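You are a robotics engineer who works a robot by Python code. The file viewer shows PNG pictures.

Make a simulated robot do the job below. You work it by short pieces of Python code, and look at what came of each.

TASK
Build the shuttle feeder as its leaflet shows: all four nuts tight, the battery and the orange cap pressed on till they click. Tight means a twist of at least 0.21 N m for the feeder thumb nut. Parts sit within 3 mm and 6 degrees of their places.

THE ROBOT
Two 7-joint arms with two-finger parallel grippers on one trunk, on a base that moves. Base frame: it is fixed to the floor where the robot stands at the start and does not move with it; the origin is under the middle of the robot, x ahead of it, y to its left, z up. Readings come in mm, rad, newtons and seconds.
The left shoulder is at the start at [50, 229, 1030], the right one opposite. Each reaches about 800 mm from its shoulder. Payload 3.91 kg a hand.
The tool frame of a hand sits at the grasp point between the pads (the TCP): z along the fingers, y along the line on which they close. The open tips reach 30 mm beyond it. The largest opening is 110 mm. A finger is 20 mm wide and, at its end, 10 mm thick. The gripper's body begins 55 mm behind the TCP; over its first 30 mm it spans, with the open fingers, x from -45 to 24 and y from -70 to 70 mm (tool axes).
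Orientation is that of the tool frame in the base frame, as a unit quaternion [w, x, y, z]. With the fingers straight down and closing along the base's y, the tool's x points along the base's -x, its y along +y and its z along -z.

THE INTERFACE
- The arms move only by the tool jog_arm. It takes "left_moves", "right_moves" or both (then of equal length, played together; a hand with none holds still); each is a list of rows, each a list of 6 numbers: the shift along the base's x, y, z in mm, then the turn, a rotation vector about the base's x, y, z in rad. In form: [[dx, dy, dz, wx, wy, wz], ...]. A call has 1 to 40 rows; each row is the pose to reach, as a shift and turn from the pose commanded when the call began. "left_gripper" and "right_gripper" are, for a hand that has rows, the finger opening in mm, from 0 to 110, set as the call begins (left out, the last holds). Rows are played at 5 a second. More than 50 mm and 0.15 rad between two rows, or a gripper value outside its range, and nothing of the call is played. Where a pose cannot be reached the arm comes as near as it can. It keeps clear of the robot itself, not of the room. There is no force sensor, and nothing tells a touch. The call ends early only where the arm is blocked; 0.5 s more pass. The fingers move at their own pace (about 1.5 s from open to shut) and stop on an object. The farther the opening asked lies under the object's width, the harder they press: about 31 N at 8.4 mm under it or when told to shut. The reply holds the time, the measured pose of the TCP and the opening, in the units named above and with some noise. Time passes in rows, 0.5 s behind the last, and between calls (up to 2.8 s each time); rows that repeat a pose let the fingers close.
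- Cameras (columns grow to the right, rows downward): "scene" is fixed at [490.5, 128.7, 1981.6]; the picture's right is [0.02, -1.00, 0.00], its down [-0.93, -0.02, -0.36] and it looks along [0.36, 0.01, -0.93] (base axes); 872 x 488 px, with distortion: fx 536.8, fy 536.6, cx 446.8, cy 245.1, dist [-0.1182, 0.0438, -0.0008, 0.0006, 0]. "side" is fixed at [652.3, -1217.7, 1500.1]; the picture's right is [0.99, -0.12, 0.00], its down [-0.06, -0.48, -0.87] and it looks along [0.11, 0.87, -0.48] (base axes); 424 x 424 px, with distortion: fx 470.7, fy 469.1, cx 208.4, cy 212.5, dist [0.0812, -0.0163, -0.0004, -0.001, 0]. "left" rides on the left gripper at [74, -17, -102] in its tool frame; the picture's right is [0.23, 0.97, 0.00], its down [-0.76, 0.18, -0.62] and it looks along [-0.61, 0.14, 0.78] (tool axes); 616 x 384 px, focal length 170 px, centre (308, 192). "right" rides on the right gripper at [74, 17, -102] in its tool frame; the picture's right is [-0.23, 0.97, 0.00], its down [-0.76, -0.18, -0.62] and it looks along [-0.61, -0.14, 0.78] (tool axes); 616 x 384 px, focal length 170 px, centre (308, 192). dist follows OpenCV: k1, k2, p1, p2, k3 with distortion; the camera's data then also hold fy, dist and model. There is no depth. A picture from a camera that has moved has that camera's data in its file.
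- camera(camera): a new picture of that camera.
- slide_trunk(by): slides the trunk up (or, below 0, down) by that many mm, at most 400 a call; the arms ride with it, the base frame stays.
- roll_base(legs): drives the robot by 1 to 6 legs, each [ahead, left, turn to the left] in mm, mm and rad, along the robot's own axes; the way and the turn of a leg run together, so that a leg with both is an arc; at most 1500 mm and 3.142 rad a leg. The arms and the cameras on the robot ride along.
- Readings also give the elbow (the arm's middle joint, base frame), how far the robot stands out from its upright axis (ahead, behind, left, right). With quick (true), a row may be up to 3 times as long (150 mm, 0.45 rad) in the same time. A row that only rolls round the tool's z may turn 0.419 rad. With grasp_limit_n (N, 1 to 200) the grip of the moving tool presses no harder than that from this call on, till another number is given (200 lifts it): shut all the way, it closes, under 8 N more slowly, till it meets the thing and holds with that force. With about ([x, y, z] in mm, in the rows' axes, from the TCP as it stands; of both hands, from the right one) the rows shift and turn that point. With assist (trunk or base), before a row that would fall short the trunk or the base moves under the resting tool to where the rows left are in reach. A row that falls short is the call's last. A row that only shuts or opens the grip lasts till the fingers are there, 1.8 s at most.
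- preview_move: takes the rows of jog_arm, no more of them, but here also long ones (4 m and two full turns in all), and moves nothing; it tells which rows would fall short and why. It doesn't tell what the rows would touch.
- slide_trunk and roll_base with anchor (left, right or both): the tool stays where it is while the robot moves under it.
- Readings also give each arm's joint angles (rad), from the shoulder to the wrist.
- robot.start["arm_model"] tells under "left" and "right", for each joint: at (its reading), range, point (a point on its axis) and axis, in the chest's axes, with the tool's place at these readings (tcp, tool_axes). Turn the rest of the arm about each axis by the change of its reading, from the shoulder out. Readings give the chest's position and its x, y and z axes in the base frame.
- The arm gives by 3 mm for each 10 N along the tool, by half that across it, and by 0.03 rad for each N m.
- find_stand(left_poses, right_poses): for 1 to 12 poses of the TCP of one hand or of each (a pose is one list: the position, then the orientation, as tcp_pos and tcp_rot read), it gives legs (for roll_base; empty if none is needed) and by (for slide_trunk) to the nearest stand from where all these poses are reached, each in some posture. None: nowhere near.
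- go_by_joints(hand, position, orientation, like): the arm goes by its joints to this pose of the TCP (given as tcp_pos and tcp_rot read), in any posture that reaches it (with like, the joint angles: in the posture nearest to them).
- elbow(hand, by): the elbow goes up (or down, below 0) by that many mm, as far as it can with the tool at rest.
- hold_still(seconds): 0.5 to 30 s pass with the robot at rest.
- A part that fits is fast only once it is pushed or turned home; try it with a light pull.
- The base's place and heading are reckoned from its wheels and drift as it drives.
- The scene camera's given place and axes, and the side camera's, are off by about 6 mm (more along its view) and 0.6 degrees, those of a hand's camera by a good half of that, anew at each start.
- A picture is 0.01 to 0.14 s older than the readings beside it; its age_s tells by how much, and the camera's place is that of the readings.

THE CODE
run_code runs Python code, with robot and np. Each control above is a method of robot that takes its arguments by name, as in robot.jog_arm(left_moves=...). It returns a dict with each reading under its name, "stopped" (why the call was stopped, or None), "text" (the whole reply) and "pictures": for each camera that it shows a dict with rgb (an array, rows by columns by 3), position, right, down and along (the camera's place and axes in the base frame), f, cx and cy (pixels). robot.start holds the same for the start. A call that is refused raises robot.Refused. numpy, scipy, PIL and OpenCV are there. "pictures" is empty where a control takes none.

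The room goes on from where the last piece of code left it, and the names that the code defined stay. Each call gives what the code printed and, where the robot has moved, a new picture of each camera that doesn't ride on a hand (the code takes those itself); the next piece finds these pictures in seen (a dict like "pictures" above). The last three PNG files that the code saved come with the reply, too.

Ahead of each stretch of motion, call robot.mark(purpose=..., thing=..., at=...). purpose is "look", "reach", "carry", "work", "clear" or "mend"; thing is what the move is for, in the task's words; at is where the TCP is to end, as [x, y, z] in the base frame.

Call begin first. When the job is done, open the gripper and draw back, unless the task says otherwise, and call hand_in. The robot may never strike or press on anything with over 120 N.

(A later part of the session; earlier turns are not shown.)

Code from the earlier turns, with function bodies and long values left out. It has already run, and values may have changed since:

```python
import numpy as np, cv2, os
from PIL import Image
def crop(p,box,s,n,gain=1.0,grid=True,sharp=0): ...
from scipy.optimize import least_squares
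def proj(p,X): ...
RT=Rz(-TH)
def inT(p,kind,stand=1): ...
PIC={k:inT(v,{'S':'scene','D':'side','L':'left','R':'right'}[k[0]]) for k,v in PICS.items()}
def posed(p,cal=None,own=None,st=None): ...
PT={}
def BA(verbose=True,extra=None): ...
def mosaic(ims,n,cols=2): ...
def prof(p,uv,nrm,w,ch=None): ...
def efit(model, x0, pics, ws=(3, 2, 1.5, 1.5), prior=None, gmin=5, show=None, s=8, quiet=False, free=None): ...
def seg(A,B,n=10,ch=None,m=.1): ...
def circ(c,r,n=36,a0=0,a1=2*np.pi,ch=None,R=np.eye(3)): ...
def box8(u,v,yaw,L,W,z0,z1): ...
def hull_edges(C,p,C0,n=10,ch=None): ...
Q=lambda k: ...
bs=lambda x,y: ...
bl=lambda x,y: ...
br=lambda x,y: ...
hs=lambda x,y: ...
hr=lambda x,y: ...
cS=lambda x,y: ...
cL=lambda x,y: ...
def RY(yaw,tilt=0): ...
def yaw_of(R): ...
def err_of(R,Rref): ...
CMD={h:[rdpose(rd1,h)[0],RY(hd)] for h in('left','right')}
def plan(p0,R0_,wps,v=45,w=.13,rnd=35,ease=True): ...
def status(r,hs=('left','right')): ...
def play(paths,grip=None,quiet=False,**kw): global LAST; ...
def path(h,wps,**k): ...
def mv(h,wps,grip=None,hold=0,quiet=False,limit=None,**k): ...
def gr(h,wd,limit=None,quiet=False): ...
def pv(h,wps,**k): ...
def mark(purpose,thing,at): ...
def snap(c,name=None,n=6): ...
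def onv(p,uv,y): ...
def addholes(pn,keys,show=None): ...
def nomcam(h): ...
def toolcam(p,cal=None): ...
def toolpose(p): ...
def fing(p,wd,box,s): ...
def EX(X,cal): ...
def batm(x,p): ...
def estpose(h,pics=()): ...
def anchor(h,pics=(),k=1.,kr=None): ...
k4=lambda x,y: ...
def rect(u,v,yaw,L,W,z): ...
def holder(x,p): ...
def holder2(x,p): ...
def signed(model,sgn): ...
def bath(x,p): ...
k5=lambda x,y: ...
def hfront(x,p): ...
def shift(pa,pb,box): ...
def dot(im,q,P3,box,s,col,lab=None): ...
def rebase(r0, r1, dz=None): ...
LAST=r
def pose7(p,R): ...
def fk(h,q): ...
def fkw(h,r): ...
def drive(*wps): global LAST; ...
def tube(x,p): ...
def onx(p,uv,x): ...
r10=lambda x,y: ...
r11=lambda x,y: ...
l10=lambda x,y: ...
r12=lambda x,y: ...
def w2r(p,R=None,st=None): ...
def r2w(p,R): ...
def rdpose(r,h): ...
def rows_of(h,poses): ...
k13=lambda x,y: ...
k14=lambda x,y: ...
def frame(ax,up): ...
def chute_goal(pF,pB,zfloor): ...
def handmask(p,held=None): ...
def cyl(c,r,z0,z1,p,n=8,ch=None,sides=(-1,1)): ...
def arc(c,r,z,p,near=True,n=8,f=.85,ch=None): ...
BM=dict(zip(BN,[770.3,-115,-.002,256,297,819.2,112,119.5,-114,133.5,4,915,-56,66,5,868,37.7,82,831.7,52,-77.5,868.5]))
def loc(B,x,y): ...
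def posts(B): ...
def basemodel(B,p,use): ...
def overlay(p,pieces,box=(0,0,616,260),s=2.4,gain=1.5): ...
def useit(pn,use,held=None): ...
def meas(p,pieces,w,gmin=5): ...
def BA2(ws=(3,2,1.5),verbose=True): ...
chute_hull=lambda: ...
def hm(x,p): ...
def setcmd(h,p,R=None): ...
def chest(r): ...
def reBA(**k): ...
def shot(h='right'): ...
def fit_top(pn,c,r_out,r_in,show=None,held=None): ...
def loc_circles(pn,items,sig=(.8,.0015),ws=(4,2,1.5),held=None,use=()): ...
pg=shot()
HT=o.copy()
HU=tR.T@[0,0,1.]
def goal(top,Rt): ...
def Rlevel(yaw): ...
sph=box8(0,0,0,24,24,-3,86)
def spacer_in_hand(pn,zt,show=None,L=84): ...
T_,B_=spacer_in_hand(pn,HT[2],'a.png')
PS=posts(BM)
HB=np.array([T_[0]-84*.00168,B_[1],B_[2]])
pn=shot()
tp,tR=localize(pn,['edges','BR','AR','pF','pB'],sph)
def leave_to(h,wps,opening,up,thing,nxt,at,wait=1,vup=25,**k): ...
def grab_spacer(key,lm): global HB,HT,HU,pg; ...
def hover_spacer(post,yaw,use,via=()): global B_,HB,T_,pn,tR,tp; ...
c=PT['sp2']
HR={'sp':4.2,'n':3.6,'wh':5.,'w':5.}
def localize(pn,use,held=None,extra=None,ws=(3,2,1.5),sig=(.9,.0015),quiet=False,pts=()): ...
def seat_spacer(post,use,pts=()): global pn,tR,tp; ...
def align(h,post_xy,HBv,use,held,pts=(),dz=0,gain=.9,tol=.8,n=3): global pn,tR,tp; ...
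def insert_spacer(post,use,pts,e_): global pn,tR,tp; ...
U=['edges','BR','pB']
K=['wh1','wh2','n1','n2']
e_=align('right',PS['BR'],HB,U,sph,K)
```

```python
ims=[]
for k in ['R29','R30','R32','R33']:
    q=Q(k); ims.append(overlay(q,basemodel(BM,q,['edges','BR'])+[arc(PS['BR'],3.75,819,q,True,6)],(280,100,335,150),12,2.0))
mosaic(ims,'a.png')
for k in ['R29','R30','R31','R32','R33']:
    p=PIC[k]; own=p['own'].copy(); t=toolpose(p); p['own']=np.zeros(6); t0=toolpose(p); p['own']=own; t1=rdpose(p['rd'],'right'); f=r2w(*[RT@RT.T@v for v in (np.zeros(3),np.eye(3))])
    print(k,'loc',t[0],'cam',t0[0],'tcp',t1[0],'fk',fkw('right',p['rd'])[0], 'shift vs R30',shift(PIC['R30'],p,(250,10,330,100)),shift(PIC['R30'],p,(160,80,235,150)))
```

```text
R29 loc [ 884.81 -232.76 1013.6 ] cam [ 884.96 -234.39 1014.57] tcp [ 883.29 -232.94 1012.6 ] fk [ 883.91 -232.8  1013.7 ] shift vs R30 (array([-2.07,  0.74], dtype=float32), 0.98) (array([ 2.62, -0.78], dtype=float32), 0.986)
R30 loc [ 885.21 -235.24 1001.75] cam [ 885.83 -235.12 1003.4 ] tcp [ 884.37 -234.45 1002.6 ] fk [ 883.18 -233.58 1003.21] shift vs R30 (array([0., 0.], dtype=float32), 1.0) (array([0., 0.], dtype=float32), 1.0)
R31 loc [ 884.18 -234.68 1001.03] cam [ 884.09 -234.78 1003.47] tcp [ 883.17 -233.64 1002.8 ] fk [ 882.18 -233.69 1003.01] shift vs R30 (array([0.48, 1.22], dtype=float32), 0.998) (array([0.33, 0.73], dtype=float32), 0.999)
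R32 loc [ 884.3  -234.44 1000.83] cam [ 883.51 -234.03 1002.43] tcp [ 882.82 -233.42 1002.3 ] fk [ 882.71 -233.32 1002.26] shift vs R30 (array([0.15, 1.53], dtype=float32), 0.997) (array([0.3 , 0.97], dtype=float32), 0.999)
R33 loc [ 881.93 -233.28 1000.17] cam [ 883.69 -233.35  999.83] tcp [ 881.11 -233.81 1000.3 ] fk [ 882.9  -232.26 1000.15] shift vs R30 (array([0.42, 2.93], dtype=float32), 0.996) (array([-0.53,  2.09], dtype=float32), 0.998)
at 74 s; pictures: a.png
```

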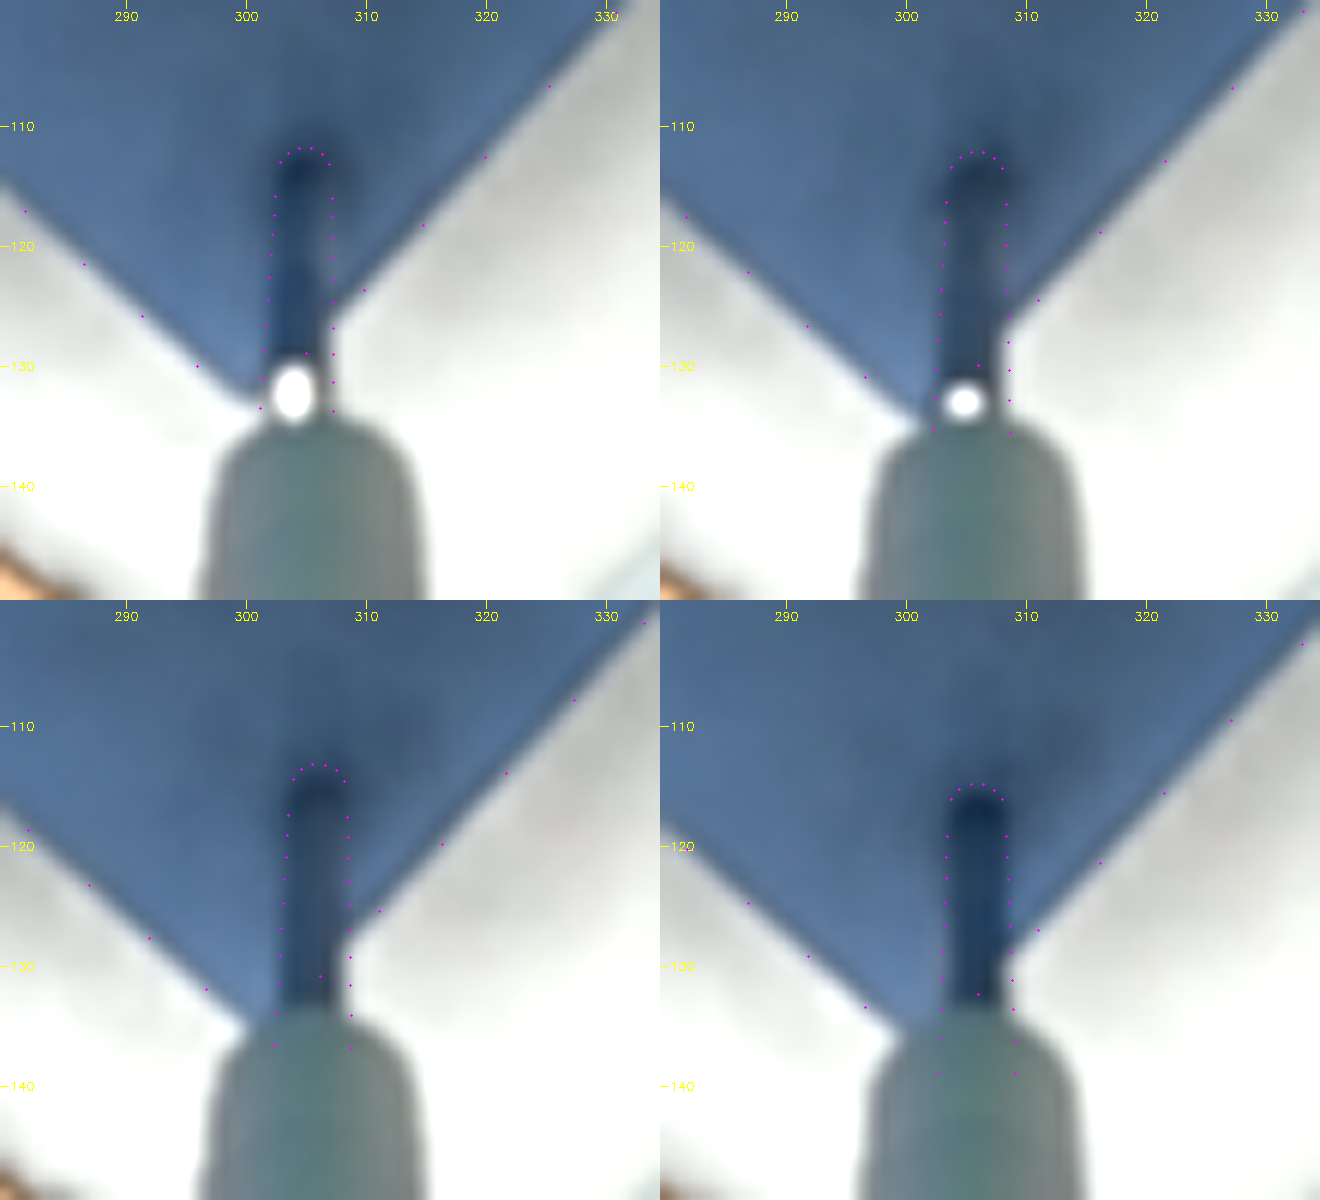

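```python
snap('side','D33',24); snap('left','L33',12); snap('scene','S33',16)
def around(pn,P3,hw,hh,s,gain=1.5,pieces=()):
    q=Q(pn); u=proj(q,P3)[0]; box=(max(0,int(u[0]-hw)),max(0,int(u[1]-hh)),int(u[0]+hw),int(u[1]+hh)); return overlay(q,pieces,box,s,gain)
c=np.r_[PS['BR'],917]
mosaic([around('D33',c,16,26,14,1.2,cyl(PS['BR'],3.9,825,915,Q('D33'))+cyl(PS['BR'],10,917,965,Q('D33'))),around('L33',c,40,26,12,1.4,cyl(PS['BR'],3.9,825,915,Q('L33'))+cyl(PS['BR'],10,917,965,Q('L33')))],'a.png')
def rel_view(pn,cxy,r1,za,zb,r2,zc,zd,show=None):
    q=Q(pn); q.pop('mask',None); d_=np.r_[np.array(cxy)-q['position'][:2],0]; d_/=np.linalg.norm(d_); lat=np.array([-d_[1],d_[0]])
    x=efit(lambda x,p:cyl(cxy+lat*x[0],x[1],za,zb,p,14)+cyl(cxy+lat*x[2],x[3],zc,zd,p,14),[0,r1,0,r2],[q],ws=(1.5,1,1),prior=[3,.5,3,.5],show=show); print('lat dir',lat,'rel',x[2]-x[0])
rel_view('D33',PS['BR'],3.9,840,905,10,921,960,'b.png')
```

```text
fit [0.525, 3.694, 2.38, 9.804] sd [0.21 0.2  0.22 0.21] n 54 med px 0.09
lat dir [-0.87  0.49] rel 1.854982780763932
at 74 s; pictures: b.png
```

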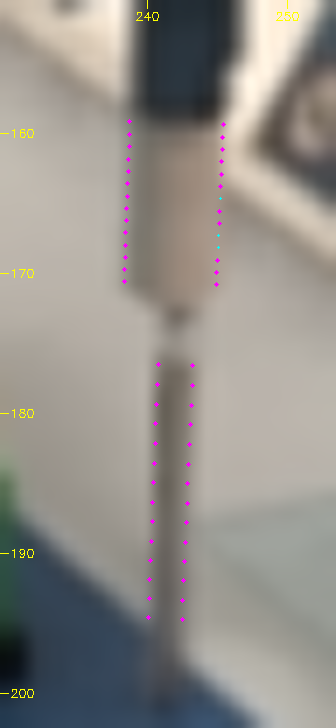

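```python
mark('mend','spacer',CMD['right'][0]+[0,0,7])
mv('right',[(CMD['right'][0]+[.4,-.25,7],None,4)])
pn=shot(); tp,tR=localize(pn,U,sph,pts=K); bot=tp+tR@HB; print('bottom',bot,bot[:2]-PS['BR'])
snap('side','D33',16); rel_view('D33',PS['BR'],3.9,840,905,10,921,960)
```

```text
R pos [ 882.72 -233.39 1000.4 ] d [ 0.22 -0.45 -0.07] yaw -0.597 rerr [0.6 0.9 3.2] w 18.4 J [1.756, 0.48, -1.639, 1.625, -1.407, 1.578, -1.335] elb [ 756. -503. 1187.]
t 74.6 chest [ 404.74 -176.56 1132.  ] stopped None
loc R34 own-mu [ 0.1   0.25 -0.92  0.18  0.12 -1.03] sd [0.41 0.34 0.58] n 93 med 0.14
bottom [ 882.56 -233.62  916.18] [-0.89  0.7 ]
fit [0.554, 3.687, 2.044, 9.91] sd [0.2  0.19 0.23 0.21] n 53 med px 0.09
lat dir [-0.87  0.49] rel 1.4895185048460804
at 75 s; pictures: scene, side
```

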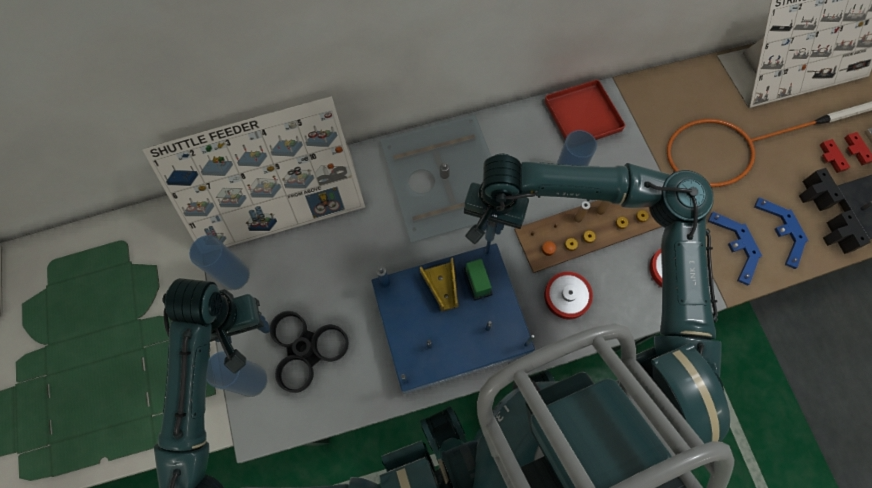

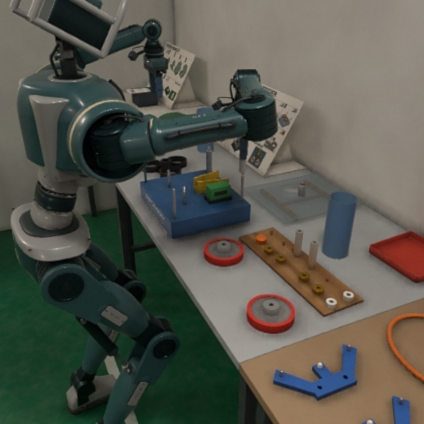

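```python
mv('right',[(CMD['right'][0]+[1.6,-1.1,0],None,1)])
pn=shot(); tp,tR=localize(pn,U,sph,pts=K); bot=tp+tR@HB; print('bottom',bot,bot[:2]-PS['BR'])
snap('side','D33',16); rel_view('D33',PS['BR'],3.9,840,903,10,921,960)
```

```text
R pos [ 884.44 -234.26  999.2 ] d [ 0.33 -0.22 -1.27] yaw -0.599 rerr [1.5 2.7 1.2] w 18.4 J [1.754, 0.48, -1.641, 1.616, -1.408, 1.578, -1.342] elb [ 758. -506. 1184.]
t 75.7 chest [ 404.71 -176.66 1132.2 ] stopped None
loc R35 own-mu [ 1.07  0.18 -0.2   0.03 -0.79  0.34] sd [0.48 0.31 0.35] n 95 med 0.13
bottom [ 884.72 -234.24  915.93] [1.27 0.09]
fit [0.538, 3.69, -0.353, 9.845] sd [0.21 0.2  0.27 0.25] n 52 med px 0.09
lat dir [-0.87  0.49] rel -0.8910984245213345
at 76 s; pictures: scene, side
```

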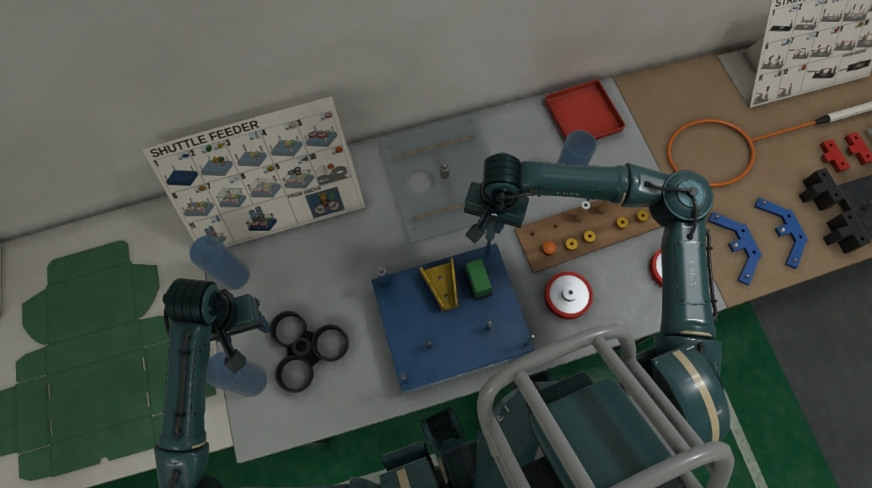

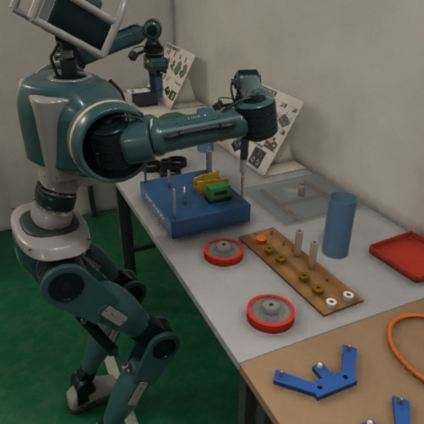

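```python
p0=CMD['right'][0]
mv('right',[(p0+[-.2,0,-2],None,2),(p0+[-.7,.1,-4],None,1)],rnd=.1)
pn=shot(); tp,tR=localize(pn,U,sph,pts=K); bot=tp+tR@HB; print('bottom',bot,bot[:2]-PS['BR'])
snap('side','D33',16); rel_view('D33',PS['BR'],3.9,840,900,10,918,955)
```

```text
R pos [ 882.98 -233.89  995.  ] d [-0.43  0.05 -1.47] yaw -0.597 rerr [ 1.6 -1.7  3.2] w 18.4 J [1.747, 0.482, -1.644, 1.627, -1.419, 1.569, -1.335] elb [ 760. -506. 1184.]
t 76.9 chest [ 404.84 -176.6  1132.2 ] stopped None
loc R36 own-mu [ 1.41  0.53  0.07  0.05 -0.34 -0.08] sd [0.43 0.31 0.36] n 95 med 0.15
bottom [ 883.99 -233.88  911.64] [0.54 0.45]
fit [0.562, 3.66, 0.381, 9.977] sd [0.2  0.19 0.25 0.23] n 53 med px 0.12
lat dir [-0.87  0.49] rel -0.18094409067051181
at 77 s; pictures: scene, side
```

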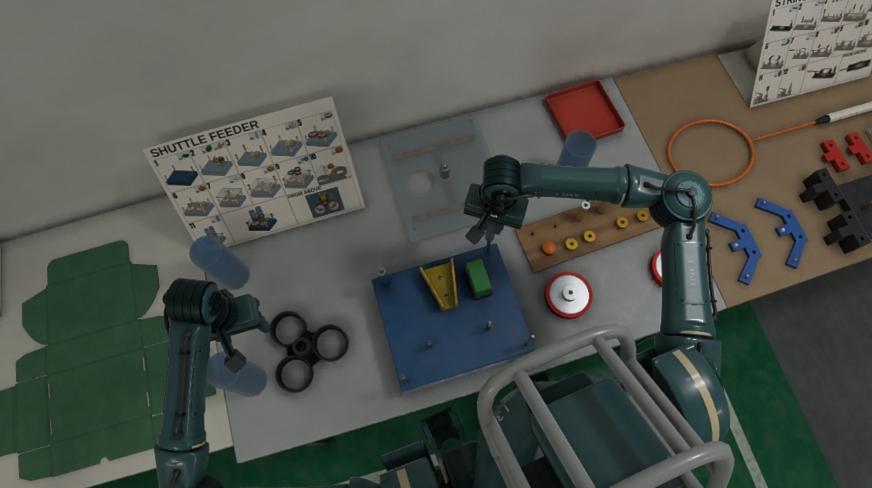

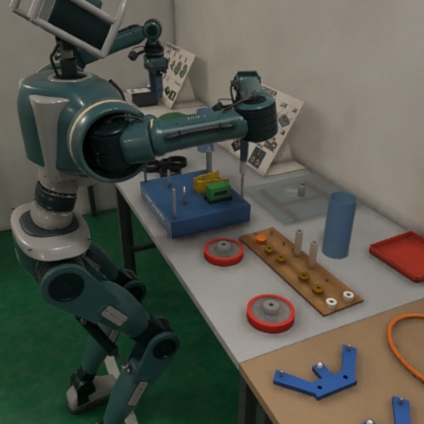

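```python
mark('carry','spacer',np.r_[PS['BR'],902])
mv('right',[(CMD['right'][0]+[0,0,-(bot[2]-819)],None,16)])
pn=shot(); crop(PIC[pn],(0,0,616,260),2.4,'c.png',1.4); print(spacer_in_hand(pn,HT[2])[0]-T_)
tp,tR=localize(pn,U,sph,pts=K); print('bottom',tp+tR@HB)
```

```text
R pos [ 884.51 -235.02  899.5 ] d [ 1.1  -1.08 -4.33] yaw -0.597 rerr [-1.2  1.8  3.2] w 18.0 J [1.588, 0.473, -1.728, 1.623, -1.564, 1.422, -1.328] elb [ 763. -504. 1135.]
t 78.7 chest [ 404.4  -176.98 1132.2 ] stopped None
fit [-1.19, -0.463, -1.458, -1.269, 10.077] sd [0.23 0.18 0.47 0.17 0.13] n 51 med px 0.14
[-1.59 -0.18  0.  ]
loc R37 own-mu [-0.28  0.15 -0.09  1.6  -0.96 -1.25] sd [0.38 0.25 0.51] n 69 med 0.1
bottom [ 884.28 -234.84  817.5 ]
at 79 s; pictures: scene, side, c.png
```

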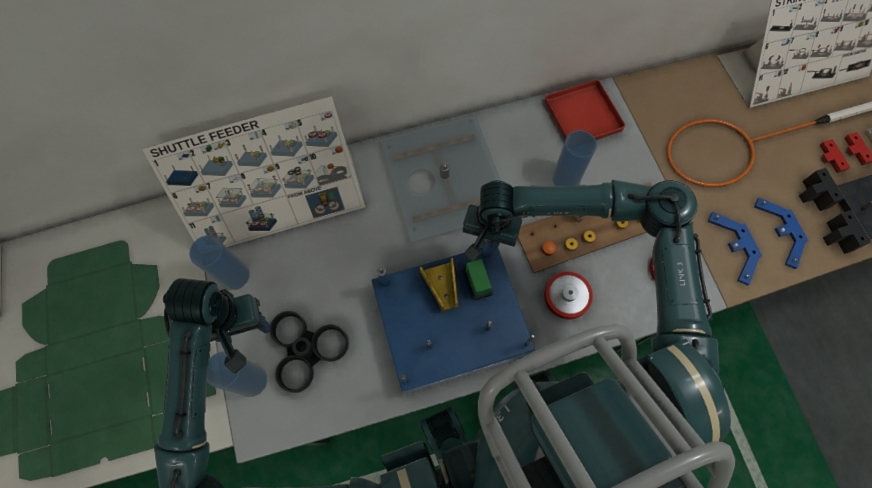

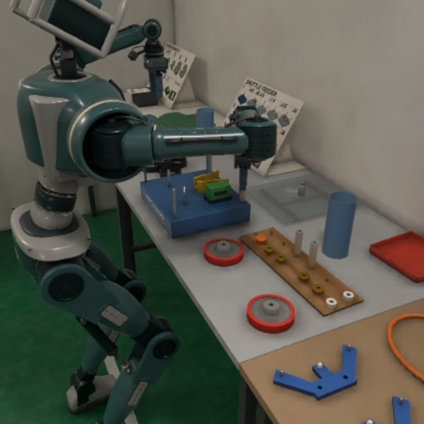

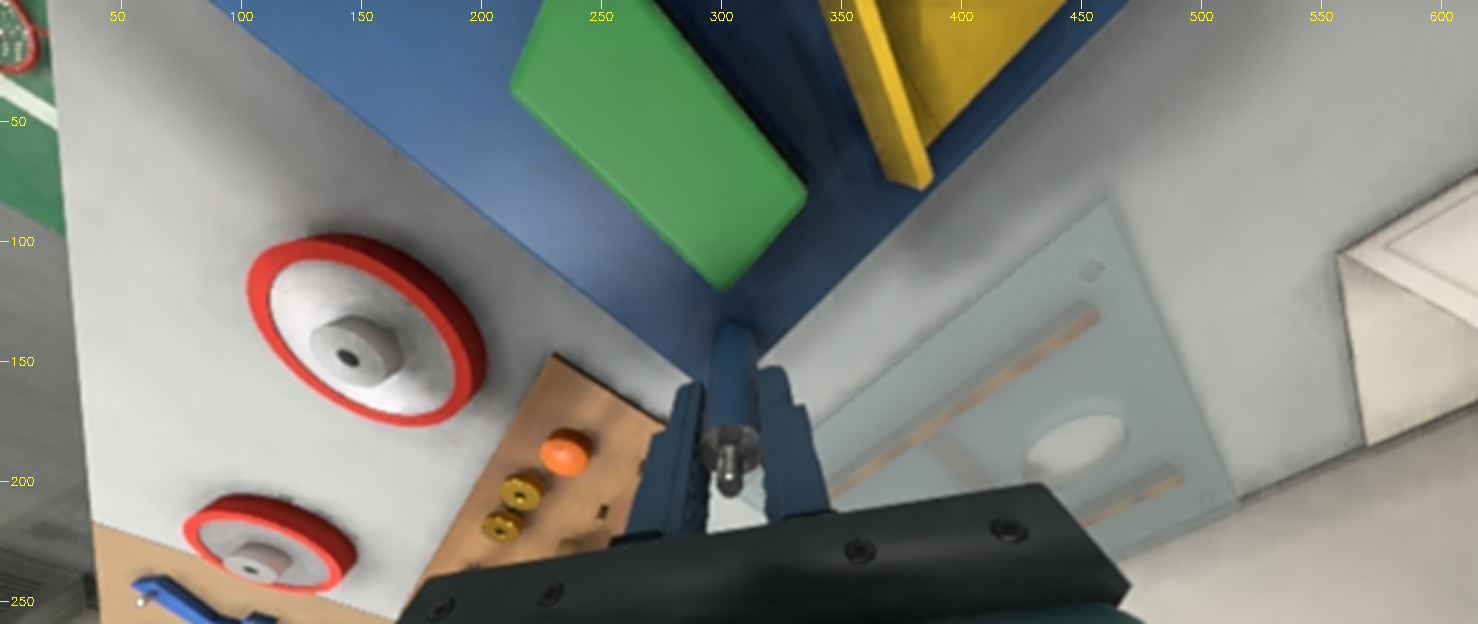

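```python
def grab_spacer(key,pts):
    global HT,HU,HB,pg
    pn=shot(); localize(pn,[],pts=[key]+pts,ws=(5,3,1.5)); x,o=fit_top(pn,PT[key],10,4.2)
    tp,tR=toolpose(PIC[pn]); HT=np.array([o[0],-.25,o[2]]); HU=tR.T@[0,0,1.]; HU[1]=0
    if abs(o[1])>1.5:
        play({'right':[(CMD['right'][0]+CMD['right'][1]@[0,o[1]*.8,0],CMD['right'][1])]*4},{'right':0})
    else: gr('right',0)
def hover_spacer(post,yaw,use,pts=(),via=()):
    global pn,T_,B_,HB,tp,tR
    Rt=Rlevel(yaw); g_=goal(np.r_[PS[post],903],Rt); mark('carry','spacer',g_); p0=CMD['right'][0]
    mv('right',[(p0+[0,0,35],None,20),(p0+[0,0,190],None)]+list(via)+[(g_+[0,0,160],Rt),(g_+[0,0,135],None,14),(g_+[0,0,121],None,7)],rnd=45)
    pn=shot(); tp,tR=localize(pn,use,sph,pts=pts); T_,B_=spacer_in_hand(pn,HT[2]); HB=np.array([T_[0]-84*HU[0],B_[1],B_[2]]); bot=tp+tR@HB
    print('bottom',bot,bot[:2]-PS[post],'top',(tp+tR@T_)[:2]-PS[post])
    Image.fromarray(overlay(Q(pn),basemodel(BM,Q(pn),use))).save('a.png')
c=PT['sp3']
leave_to('right',[(c+[0,10,135],RY(-.25)),(c+[0,0,40],None,30),(c+[0,0,1],None,18)],38,80,'spacer','spacer',c,rnd=45)
grab_spacer('sp3',['n2','n3','n4'])
hover_spacer('FL',-.6,['edges','FL','AL','AR','FR'])
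```

```text
R pos [ 920.85 -491.67  844.4 ] d [ 2.09 -2.24 -1.58] yaw -0.248 rerr [3.6 5.2 2.2] w 38.0 J [1.52, 0.997, -1.799, 1.52, -1.581, 1.302, -2.297] elb [ 671. -638. 1116.]
t 82.7 chest [ 404.07 -175.72 1129.4 ] stopped None
loc R38 own-mu [-0.55 -0.43  0.35 -0.9   0.28 -0.11] sd [0.34 0.26 0.41] n 40 med 0.17
fit [918.683, -489.44, 9.925, 4.15] sd [0.06 0.06 0.05 0.06] n 52 med px 0.08
in tool [ 1.59  2.44 -0.13] tcp [ 919.63 -492.2   844.84]
R pos [ 919.88 -489.15  843.2 ] d [ 0.64 -1.61 -2.78] yaw -0.248 rerr [3.6 5.2 2.2] w 18.5 J [1.52, 0.995, -1.798, 1.525, -1.583, 1.304, -2.29] elb [ 673. -636. 1114.]
t 83.6 chest [ 404.19 -175.65 1129.4 ] stopped None
R pos [ 659.67   19.42 1023.8 ] d [-0.25 -0.02 -0.06] yaw -0.597 rerr [ 4.2 -3.4  3.2] w 18.3 J [1.943, -0.297, -1.585, 1.536, -1.21, 1.456, -0.667] elb [ 731. -273. 1236.]
t 88.5 chest [ 404.86 -176.18 1132.6 ] stopped None
loc R39 own-mu [ 0.53 -0.33  0.13  0.24 -1.03  3.43] sd [0.85 0.71 0.73] n 41 med 0.18
fit [-0.447, -0.258, -1.667, -0.273, 10.013] sd [0.08 0.08 0.24 0.11 0.09] n 60 med px 0.09
bottom [660.99  19.3  939.63] [ 2.52 -0.84] top [ 2.17 -1.18]
at 89 s; pictures: scene, side, a.png
```

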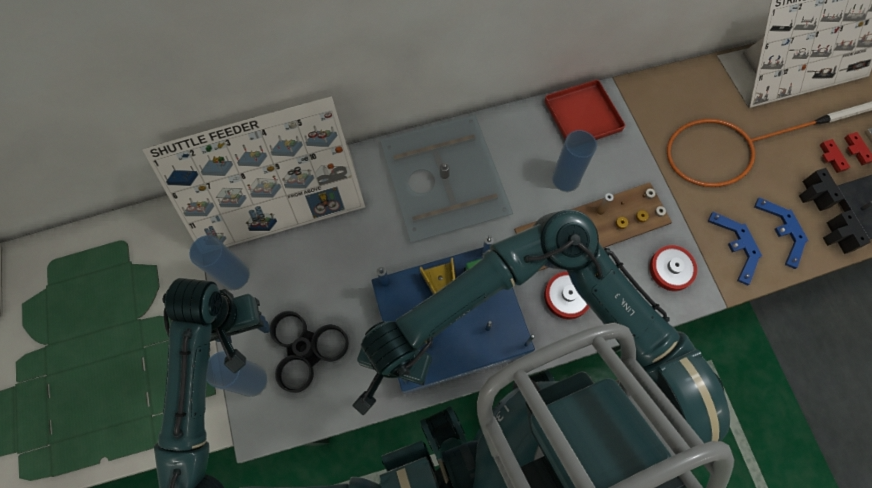

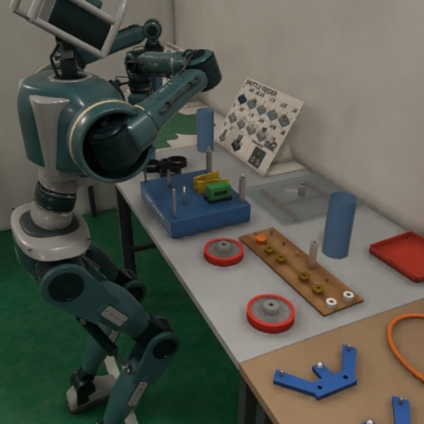

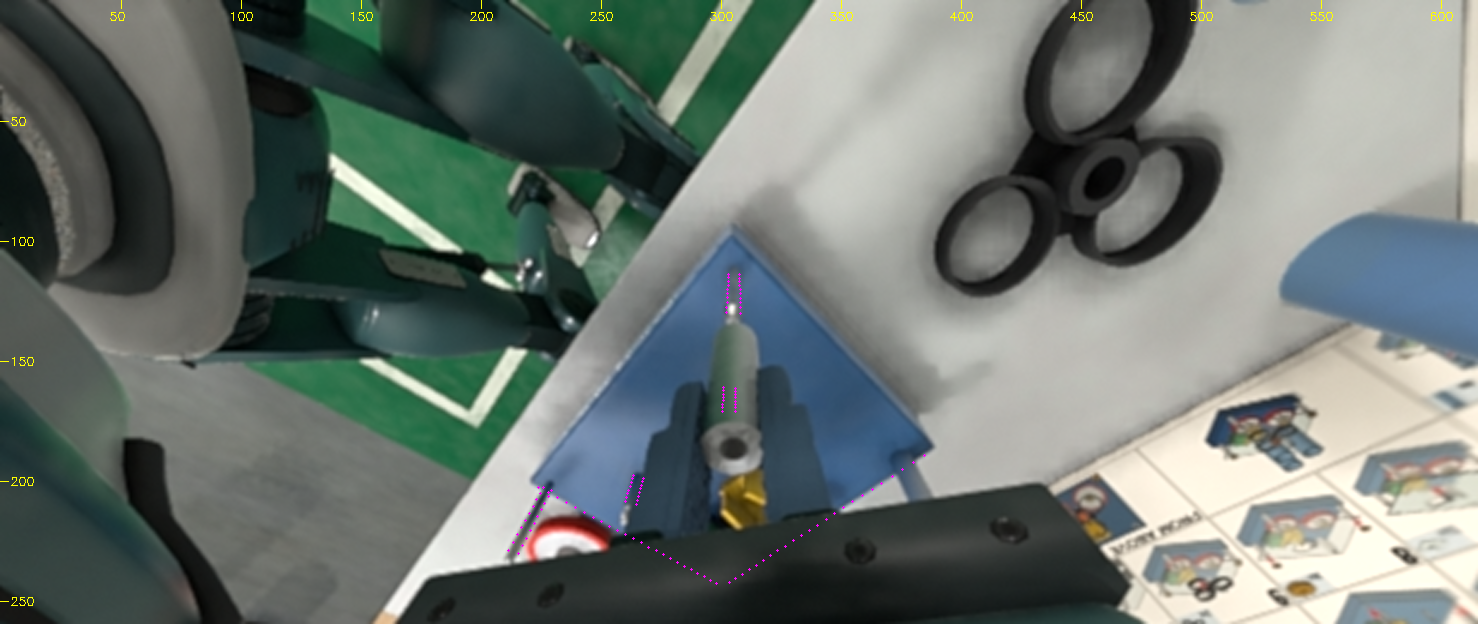

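```python
pl=shot('left'); snap('side','D33',16)
c=np.r_[PS['FL'],917]
crop(PIC[pl],(0,0,616,260),2.4,'b.png',1.4)
mosaic([around('D33',c,16,26,14,1.2,cyl(PS['FL'],3.9,825,915,Q('D33'))+cyl(PS['FL'],10,940,985,Q('D33'))),overlay(Q(pn),basemodel(BM,Q(pn),['FL'])+[arc(PS['FL'],3.75,819,Q(pn),True,6)],(280,85,335,145),12,1.5)],'a.png')
```

```text
at 89 s; pictures: b.png, a.png
```

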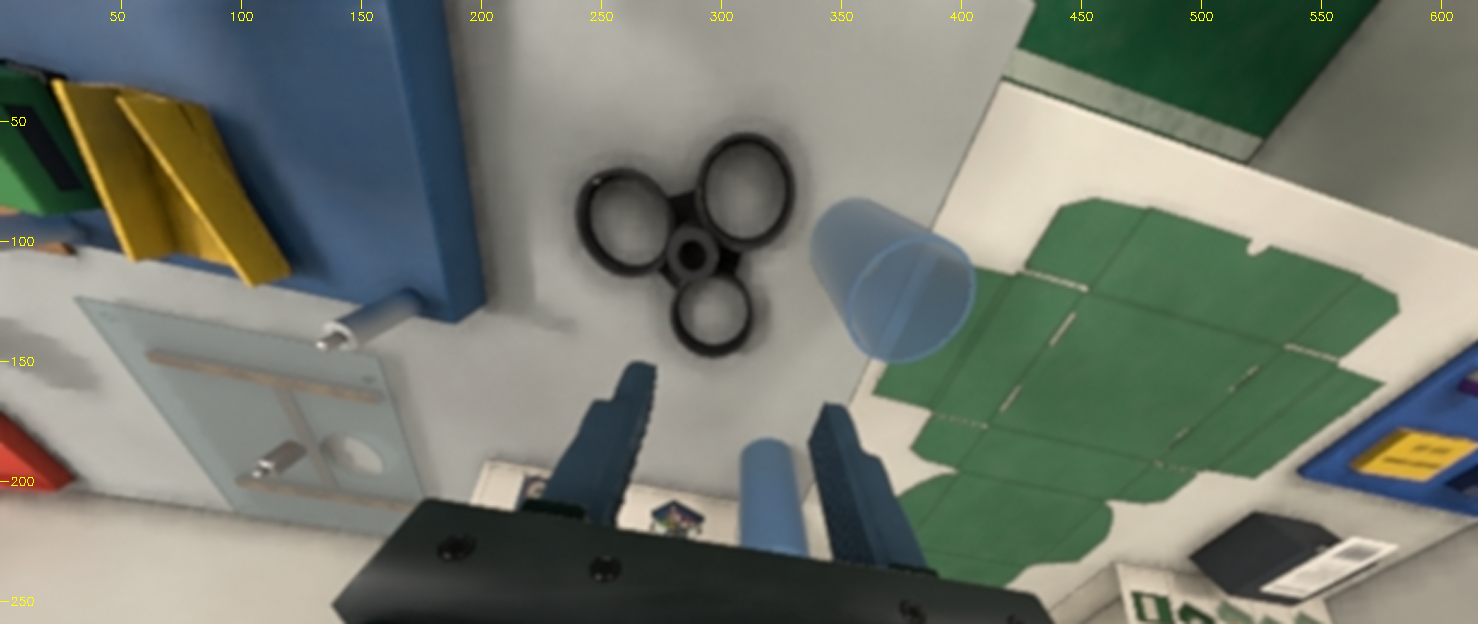

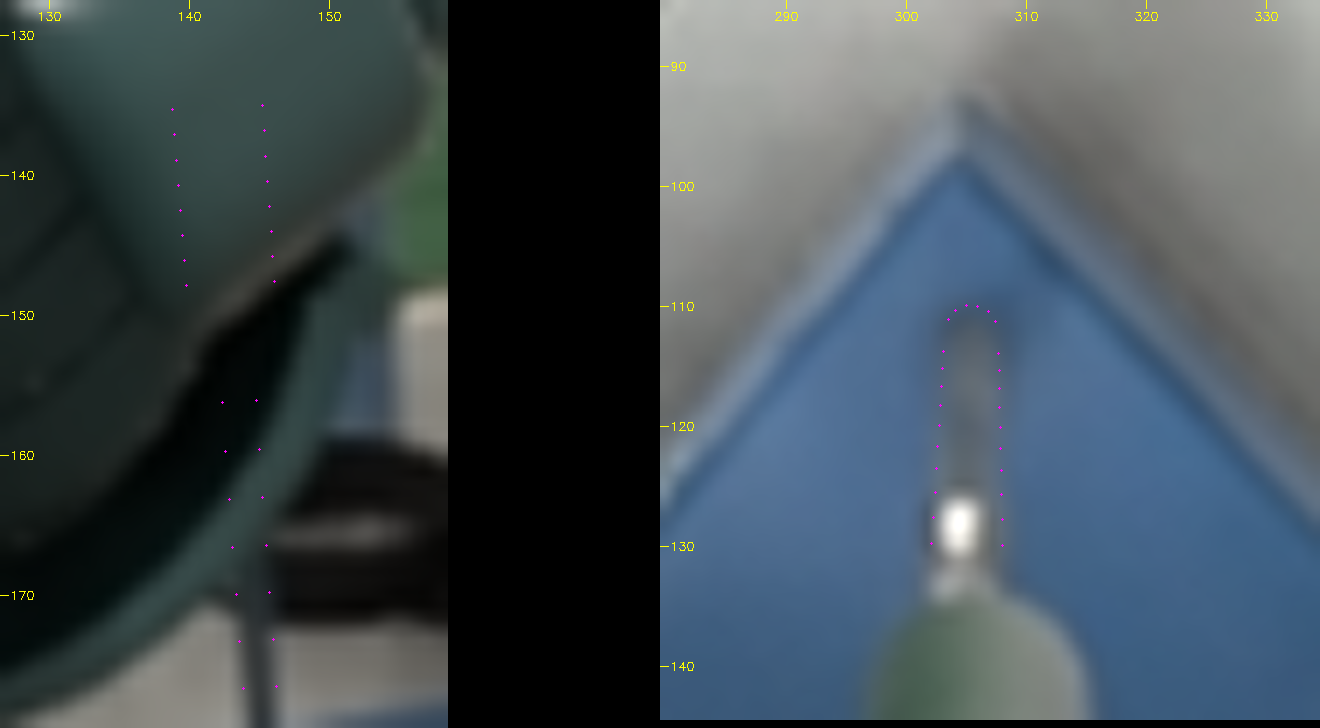

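```python
_bm0=basemodel
def basemodel(B,p,use):
    o=_bm0(B,p,use); C=box8(B['u'],B['v'],B['yaw'],B['L'],B['W'],B['z']-62,B['z']); cam=p['pos0']; PS_=posts(B)
    if 'vedges' in use:
        for i,vis in enumerate([cam[1]>33,cam[0]<642,cam[1]<-264,cam[0]>898]):
            if vis: o.append(seg(C[4+i],C[4+(i+1)%4],24,[1.,0,0] if False else None,.04))
    for k in('BL','BR','FL','FR'):
        if 's'+k in use: o+=cyl(PS_[k],10,B['z']+30,B['z']+80,p,8)
    return o
U=['edges','vedges','FL','FR','sBL']
tp,tR=localize(pn,U,sph,ws=(2,1.5,1.2)); bot=tp+tR@HB; print('bottom',bot,bot[:2]-PS['FL'])
Image.fromarray(overlay(Q(pn),basemodel(BM,Q(pn),U),(200,80,410,240),6)).save('a.png')
```

```text
loc R39 own-mu [ 2.03 -0.64 -0.41 -0.03 -0.92  0.67] sd [0.56 0.43 0.61] n 94 med 0.14
bottom [662.32  18.79 939.09] [ 3.85 -1.34]
at 89 s; pictures: a.png
```

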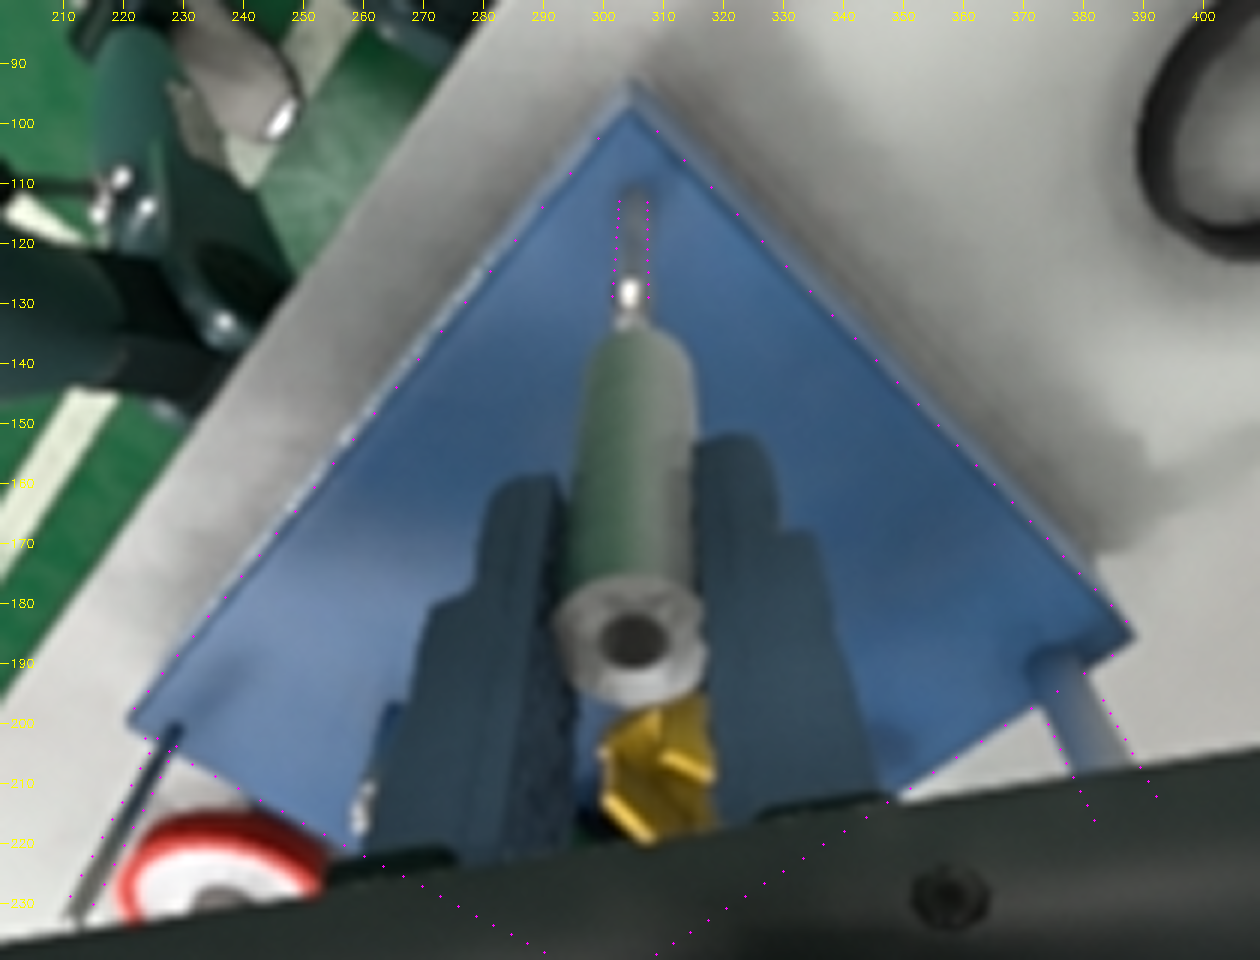

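```python
def basemodel(B,p,use):
    o=_bm0(B,p,use); C=box8(B['u'],B['v'],B['yaw'],B['L']+1.8,B['W']+1.2,B['z']-62,B['z']); cam=p['pos0']; PS_=posts(B)
    if 'vedges' in use:
        for i,vis in enumerate([cam[1]>33,cam[0]<642,cam[1]<-264,cam[0]>898]):
            if vis: o.append(seg(C[4+i],C[4+(i+1)%4],24,None,.04))
    for k in('BL','BR','FL','FR'):
        if 's'+k in use: o+=cyl(PS_[k],10,B['z']+30,B['z']+80,p,8)
    return o
def step_down(h,xy,HBv,ztarget,use,held,pts=(),gain=1.,v=4):
    global pn,tp,tR
    bot=tp+tR@HBv; e_=(np.array(xy)-bot[:2])*gain; p0=CMD[h][0]; dz=ztarget-bot[2]
    mv(h,[(p0+np.r_[e_,dz*.55],None,v),(p0+np.r_[e_,dz],None,v*.7)],rnd=2)
    pn=shot(h); tp,tR=localize(pn,use,held,pts=pts,ws=(2.5,1.5,1.2)); bot=tp+tR@HBv; print('bottom',bot,bot[:2]-xy,'tcp-cmd',tp-CMD[h][0]); return bot
tp,tR=localize(pn,U,sph,ws=(2,1.5,1.2)); bot=tp+tR@HB; print('bottom',bot,bot[:2]-PS['FL'])
bot=step_down('right',PS['FL'],HB,924,U,sph)
Image.fromarray(overlay(Q(pn),basemodel(BM,Q(pn),['FL'])+[arc(PS['FL'],3.75,819,Q(pn),True,6)],(280,85,335,145),12,1.5)).save('a.png')
```

```text
loc R39 own-mu [ 1.15 -0.24 -0.05  0.14 -0.95  1.76] sd [0.57 0.42 0.57] n 95 med 0.13
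bottom [661.5   19.28 939.45] [ 3.04 -0.85]
R pos [ 658.     19.44 1008.5 ] d [ 1.11 -0.85  0.09] yaw -0.599 rerr [ 3.3 -5.2  1.2] w 18.3 J [1.922, -0.304, -1.613, 1.548, -1.232, 1.429, -0.656] elb [ 731. -272. 1232.]
t 89.9 chest [ 404.86 -176.18 1132.6 ] stopped None
loc R41 own-mu [ 0.82  0.5  -0.18  0.87 -0.72  0.69] sd [0.49 0.46 0.6 ] n 82 med 0.13
bottom [660.44  20.05 923.88] [ 1.97 -0.08] tcp-cmd [ 2.86 -0.14 -0.66]
at 90 s; pictures: scene, side, a.png
```

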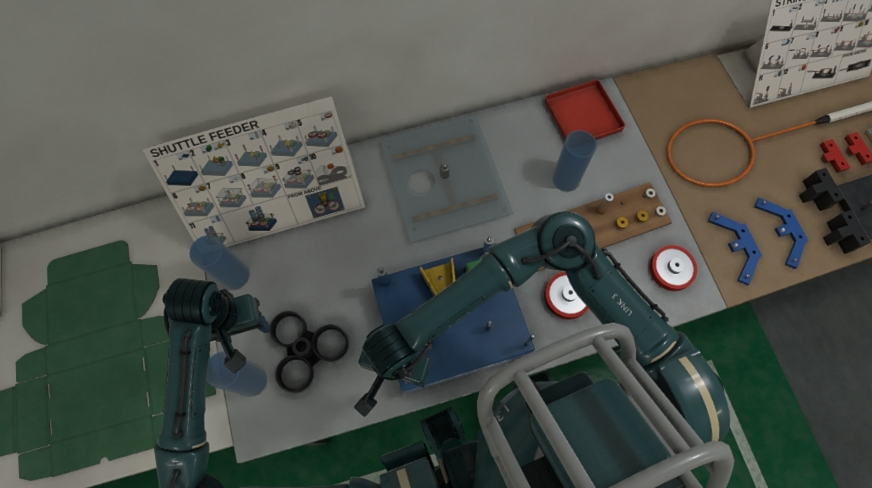

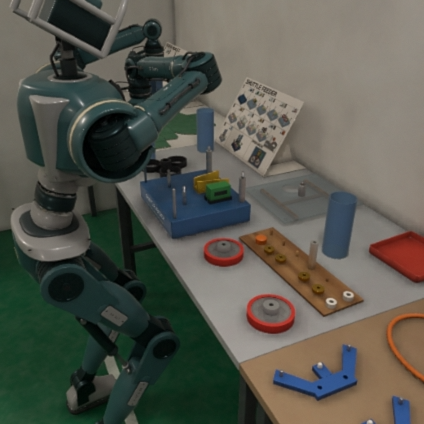

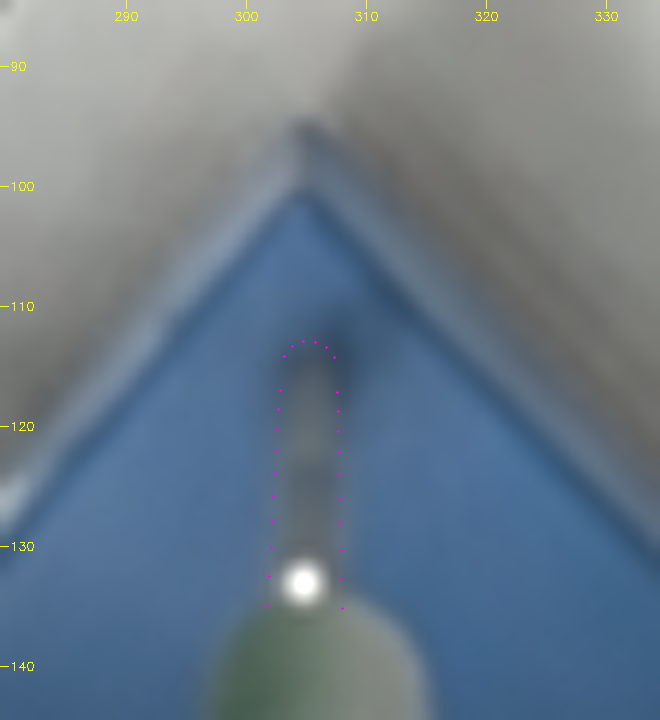

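```python
bot=step_down('right',PS['FL'],HB,918.5,U,sph,gain=.85,v=2.5)
```

```text
R pos [ 655.82   19.52 1002.7 ] d [ 0.6  -0.84 -0.33] yaw -0.597 rerr [ 4.2 -3.4  3.2] w 18.3 J [1.915, -0.311, -1.621, 1.553, -1.239, 1.419, -0.648] elb [ 734. -270. 1229.]
t 90.9 chest [ 404.86 -176.18 1132.6 ] stopped None
loc R42 own-mu [ 1.17  0.86 -0.41  1.23 -0.57  0.46] sd [0.5  0.55 0.69] n 77 med 0.14
bottom [657.99  20.5  918.06] [-0.48  0.37] tcp-cmd [ 2.17  0.18 -1.09]
at 91 s; pictures: scene, side
```

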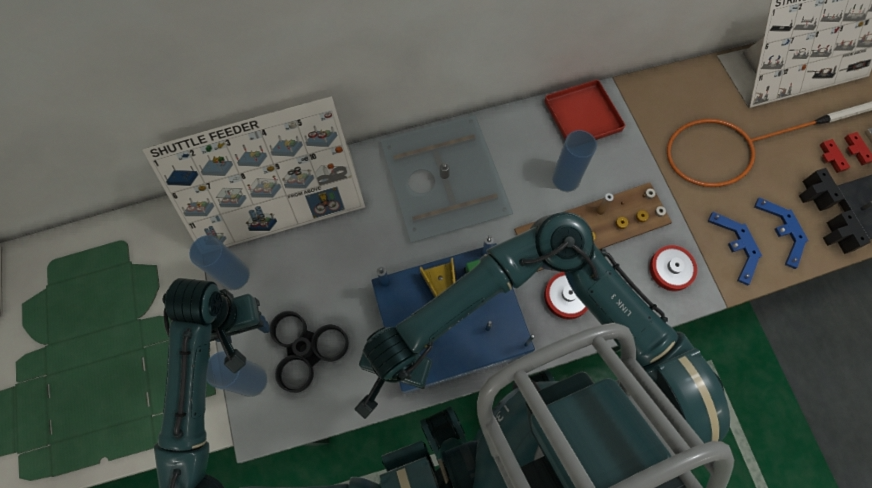

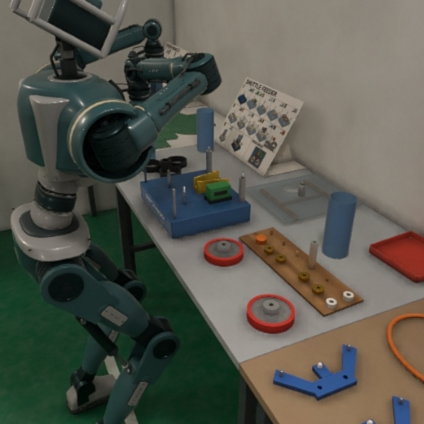

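```python
bot=step_down('right',PS['FL'],HB,912,U,sph,gain=.7,v=2.5)
if bot[2]<913.8:
    mv('right',[(CMD['right'][0]+[.5,0,-(bot[2]-819)],None,16)])
    pn=shot(); crop(PIC[pn],(0,0,616,260),2.4,'c.png',1.4); tp,tR=localize(pn,U,sph); print('bottom',tp+tR@HB)
```

```text
R pos [655.09  18.91 999.4 ] d [-0.46 -1.19  2.43] yaw -0.593 rerr [ 7.8 -0.7  7.1] w 18.3 J [1.911, -0.307, -1.625, 1.56, -1.243, 1.414, -0.644] elb [ 734. -270. 1228.]
t 92.0 chest [ 404.46 -176.47 1132.7 ] stopped None
loc R43 own-mu [ 1.59  0.47  0.14  0.67 -1.34 -0.62] sd [0.68 0.45 0.64] n 75 med 0.15
bottom [657.13  19.73 916.18] [-1.34 -0.4 ] tcp-cmd [ 1.13 -0.47  3.09]
at 92 s; pictures: scene, side
```

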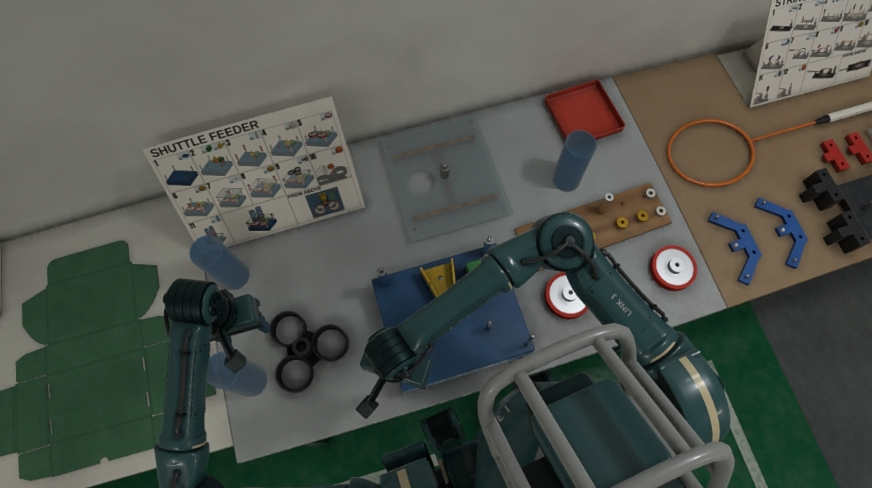

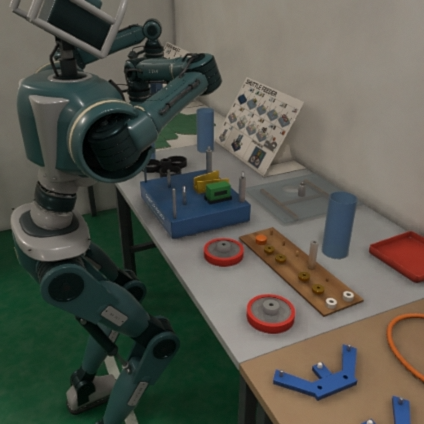

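```python
def slide(h,xy,HBv,use,held,pts=(),gain=1.4,up=1.,v=1.):
    global pn,tp,tR
    bot=tp+tR@HBv; e_=(np.array(xy)-bot[:2])*gain
    mv(h,[(CMD[h][0]+np.r_[e_,up],None,v)],quiet=True)
    pn=shot(h); tp,tR=localize(pn,use,held,pts=pts,ws=(2.5,1.5,1.2)); bot=tp+tR@HBv; print('bottom',bot,bot[:2]-xy,'tcp-cmd',tp-CMD[h][0],'rd',rdpose(LAST,h)[0]-CMD[h][0]); return bot
bot=slide('right',PS['FL'],HB,U,sph)
```

```text
loc R44 own-mu [ 1.2   0.87 -0.28  0.83 -0.56 -0.04] sd [0.5  0.48 0.65] n 75 med 0.17
bottom [659.93  20.3  912.68] [1.47 0.17] tcp-cmd [ 1.96  0.06 -1.41] rd [ 0.47 -0.24 -1.27]
at 93 s; pictures: scene, side
```

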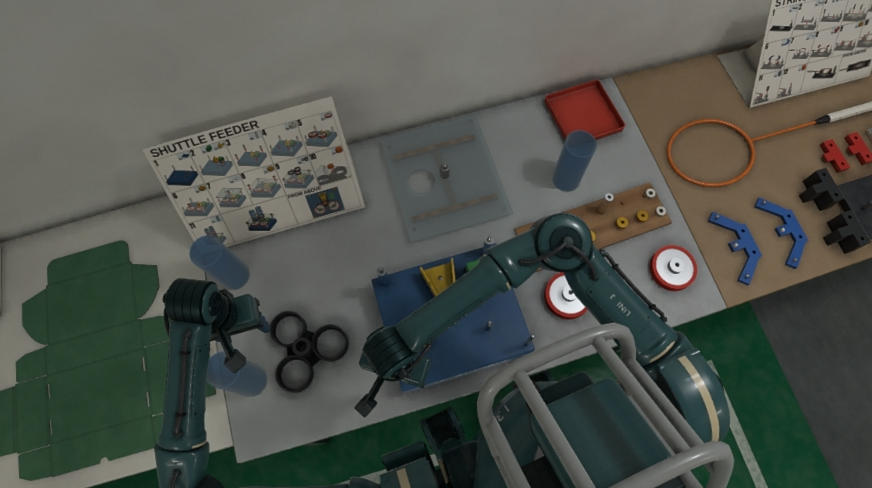

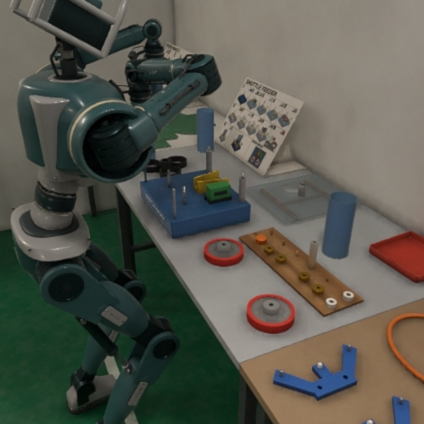

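```python
mv('right',[(CMD['right'][0]+[-.5,0,-(bot[2]-819)],None,16)])
pn=shot(); crop(PIC[pn],(0,0,616,260),2.4,'c.png',1.4); tp,tR=localize(pn,['edges','vedges','FR','sBL'],sph); print('bottom',tp+tR@HB)
c=PT['sp4']
for yw_ in [-1.,-1.6,-2.2]:
    pv('right',[(CMD['right'][0]+[0,0,80],None),([800,-300,985],RY(-.3)),(c+[0,10,135],RY(-.1)),(c,None),(c+[0,0,190],None),(np.r_[PS['FR'],1060],RY(yw_)),(np.r_[PS['FR'],902],None)][:7],v=100,w=.3)
```

```text
R pos [658.88  20.52 902.2 ] d [ 1.95 -0.14 -2.08] yaw -0.599 rerr [-0.3 -7.9  1.2] w 17.9 J [1.761, -0.358, -1.822, 1.559, -1.384, 1.258, -0.609] elb [ 739. -254. 1179.]
t 94.9 chest [ 405.02 -176.34 1132.6 ] stopped None
loc R45 own-mu [ 1.37  0.82 -0.01  0.31 -0.23  0.75] sd [0.5  0.43 0.89] n 33 med 0.2
bottom [660.47  20.05 819.19]
every row is in reach
every row is in reach
every row is in reach
at 95 s; pictures: scene, side, c.png
```

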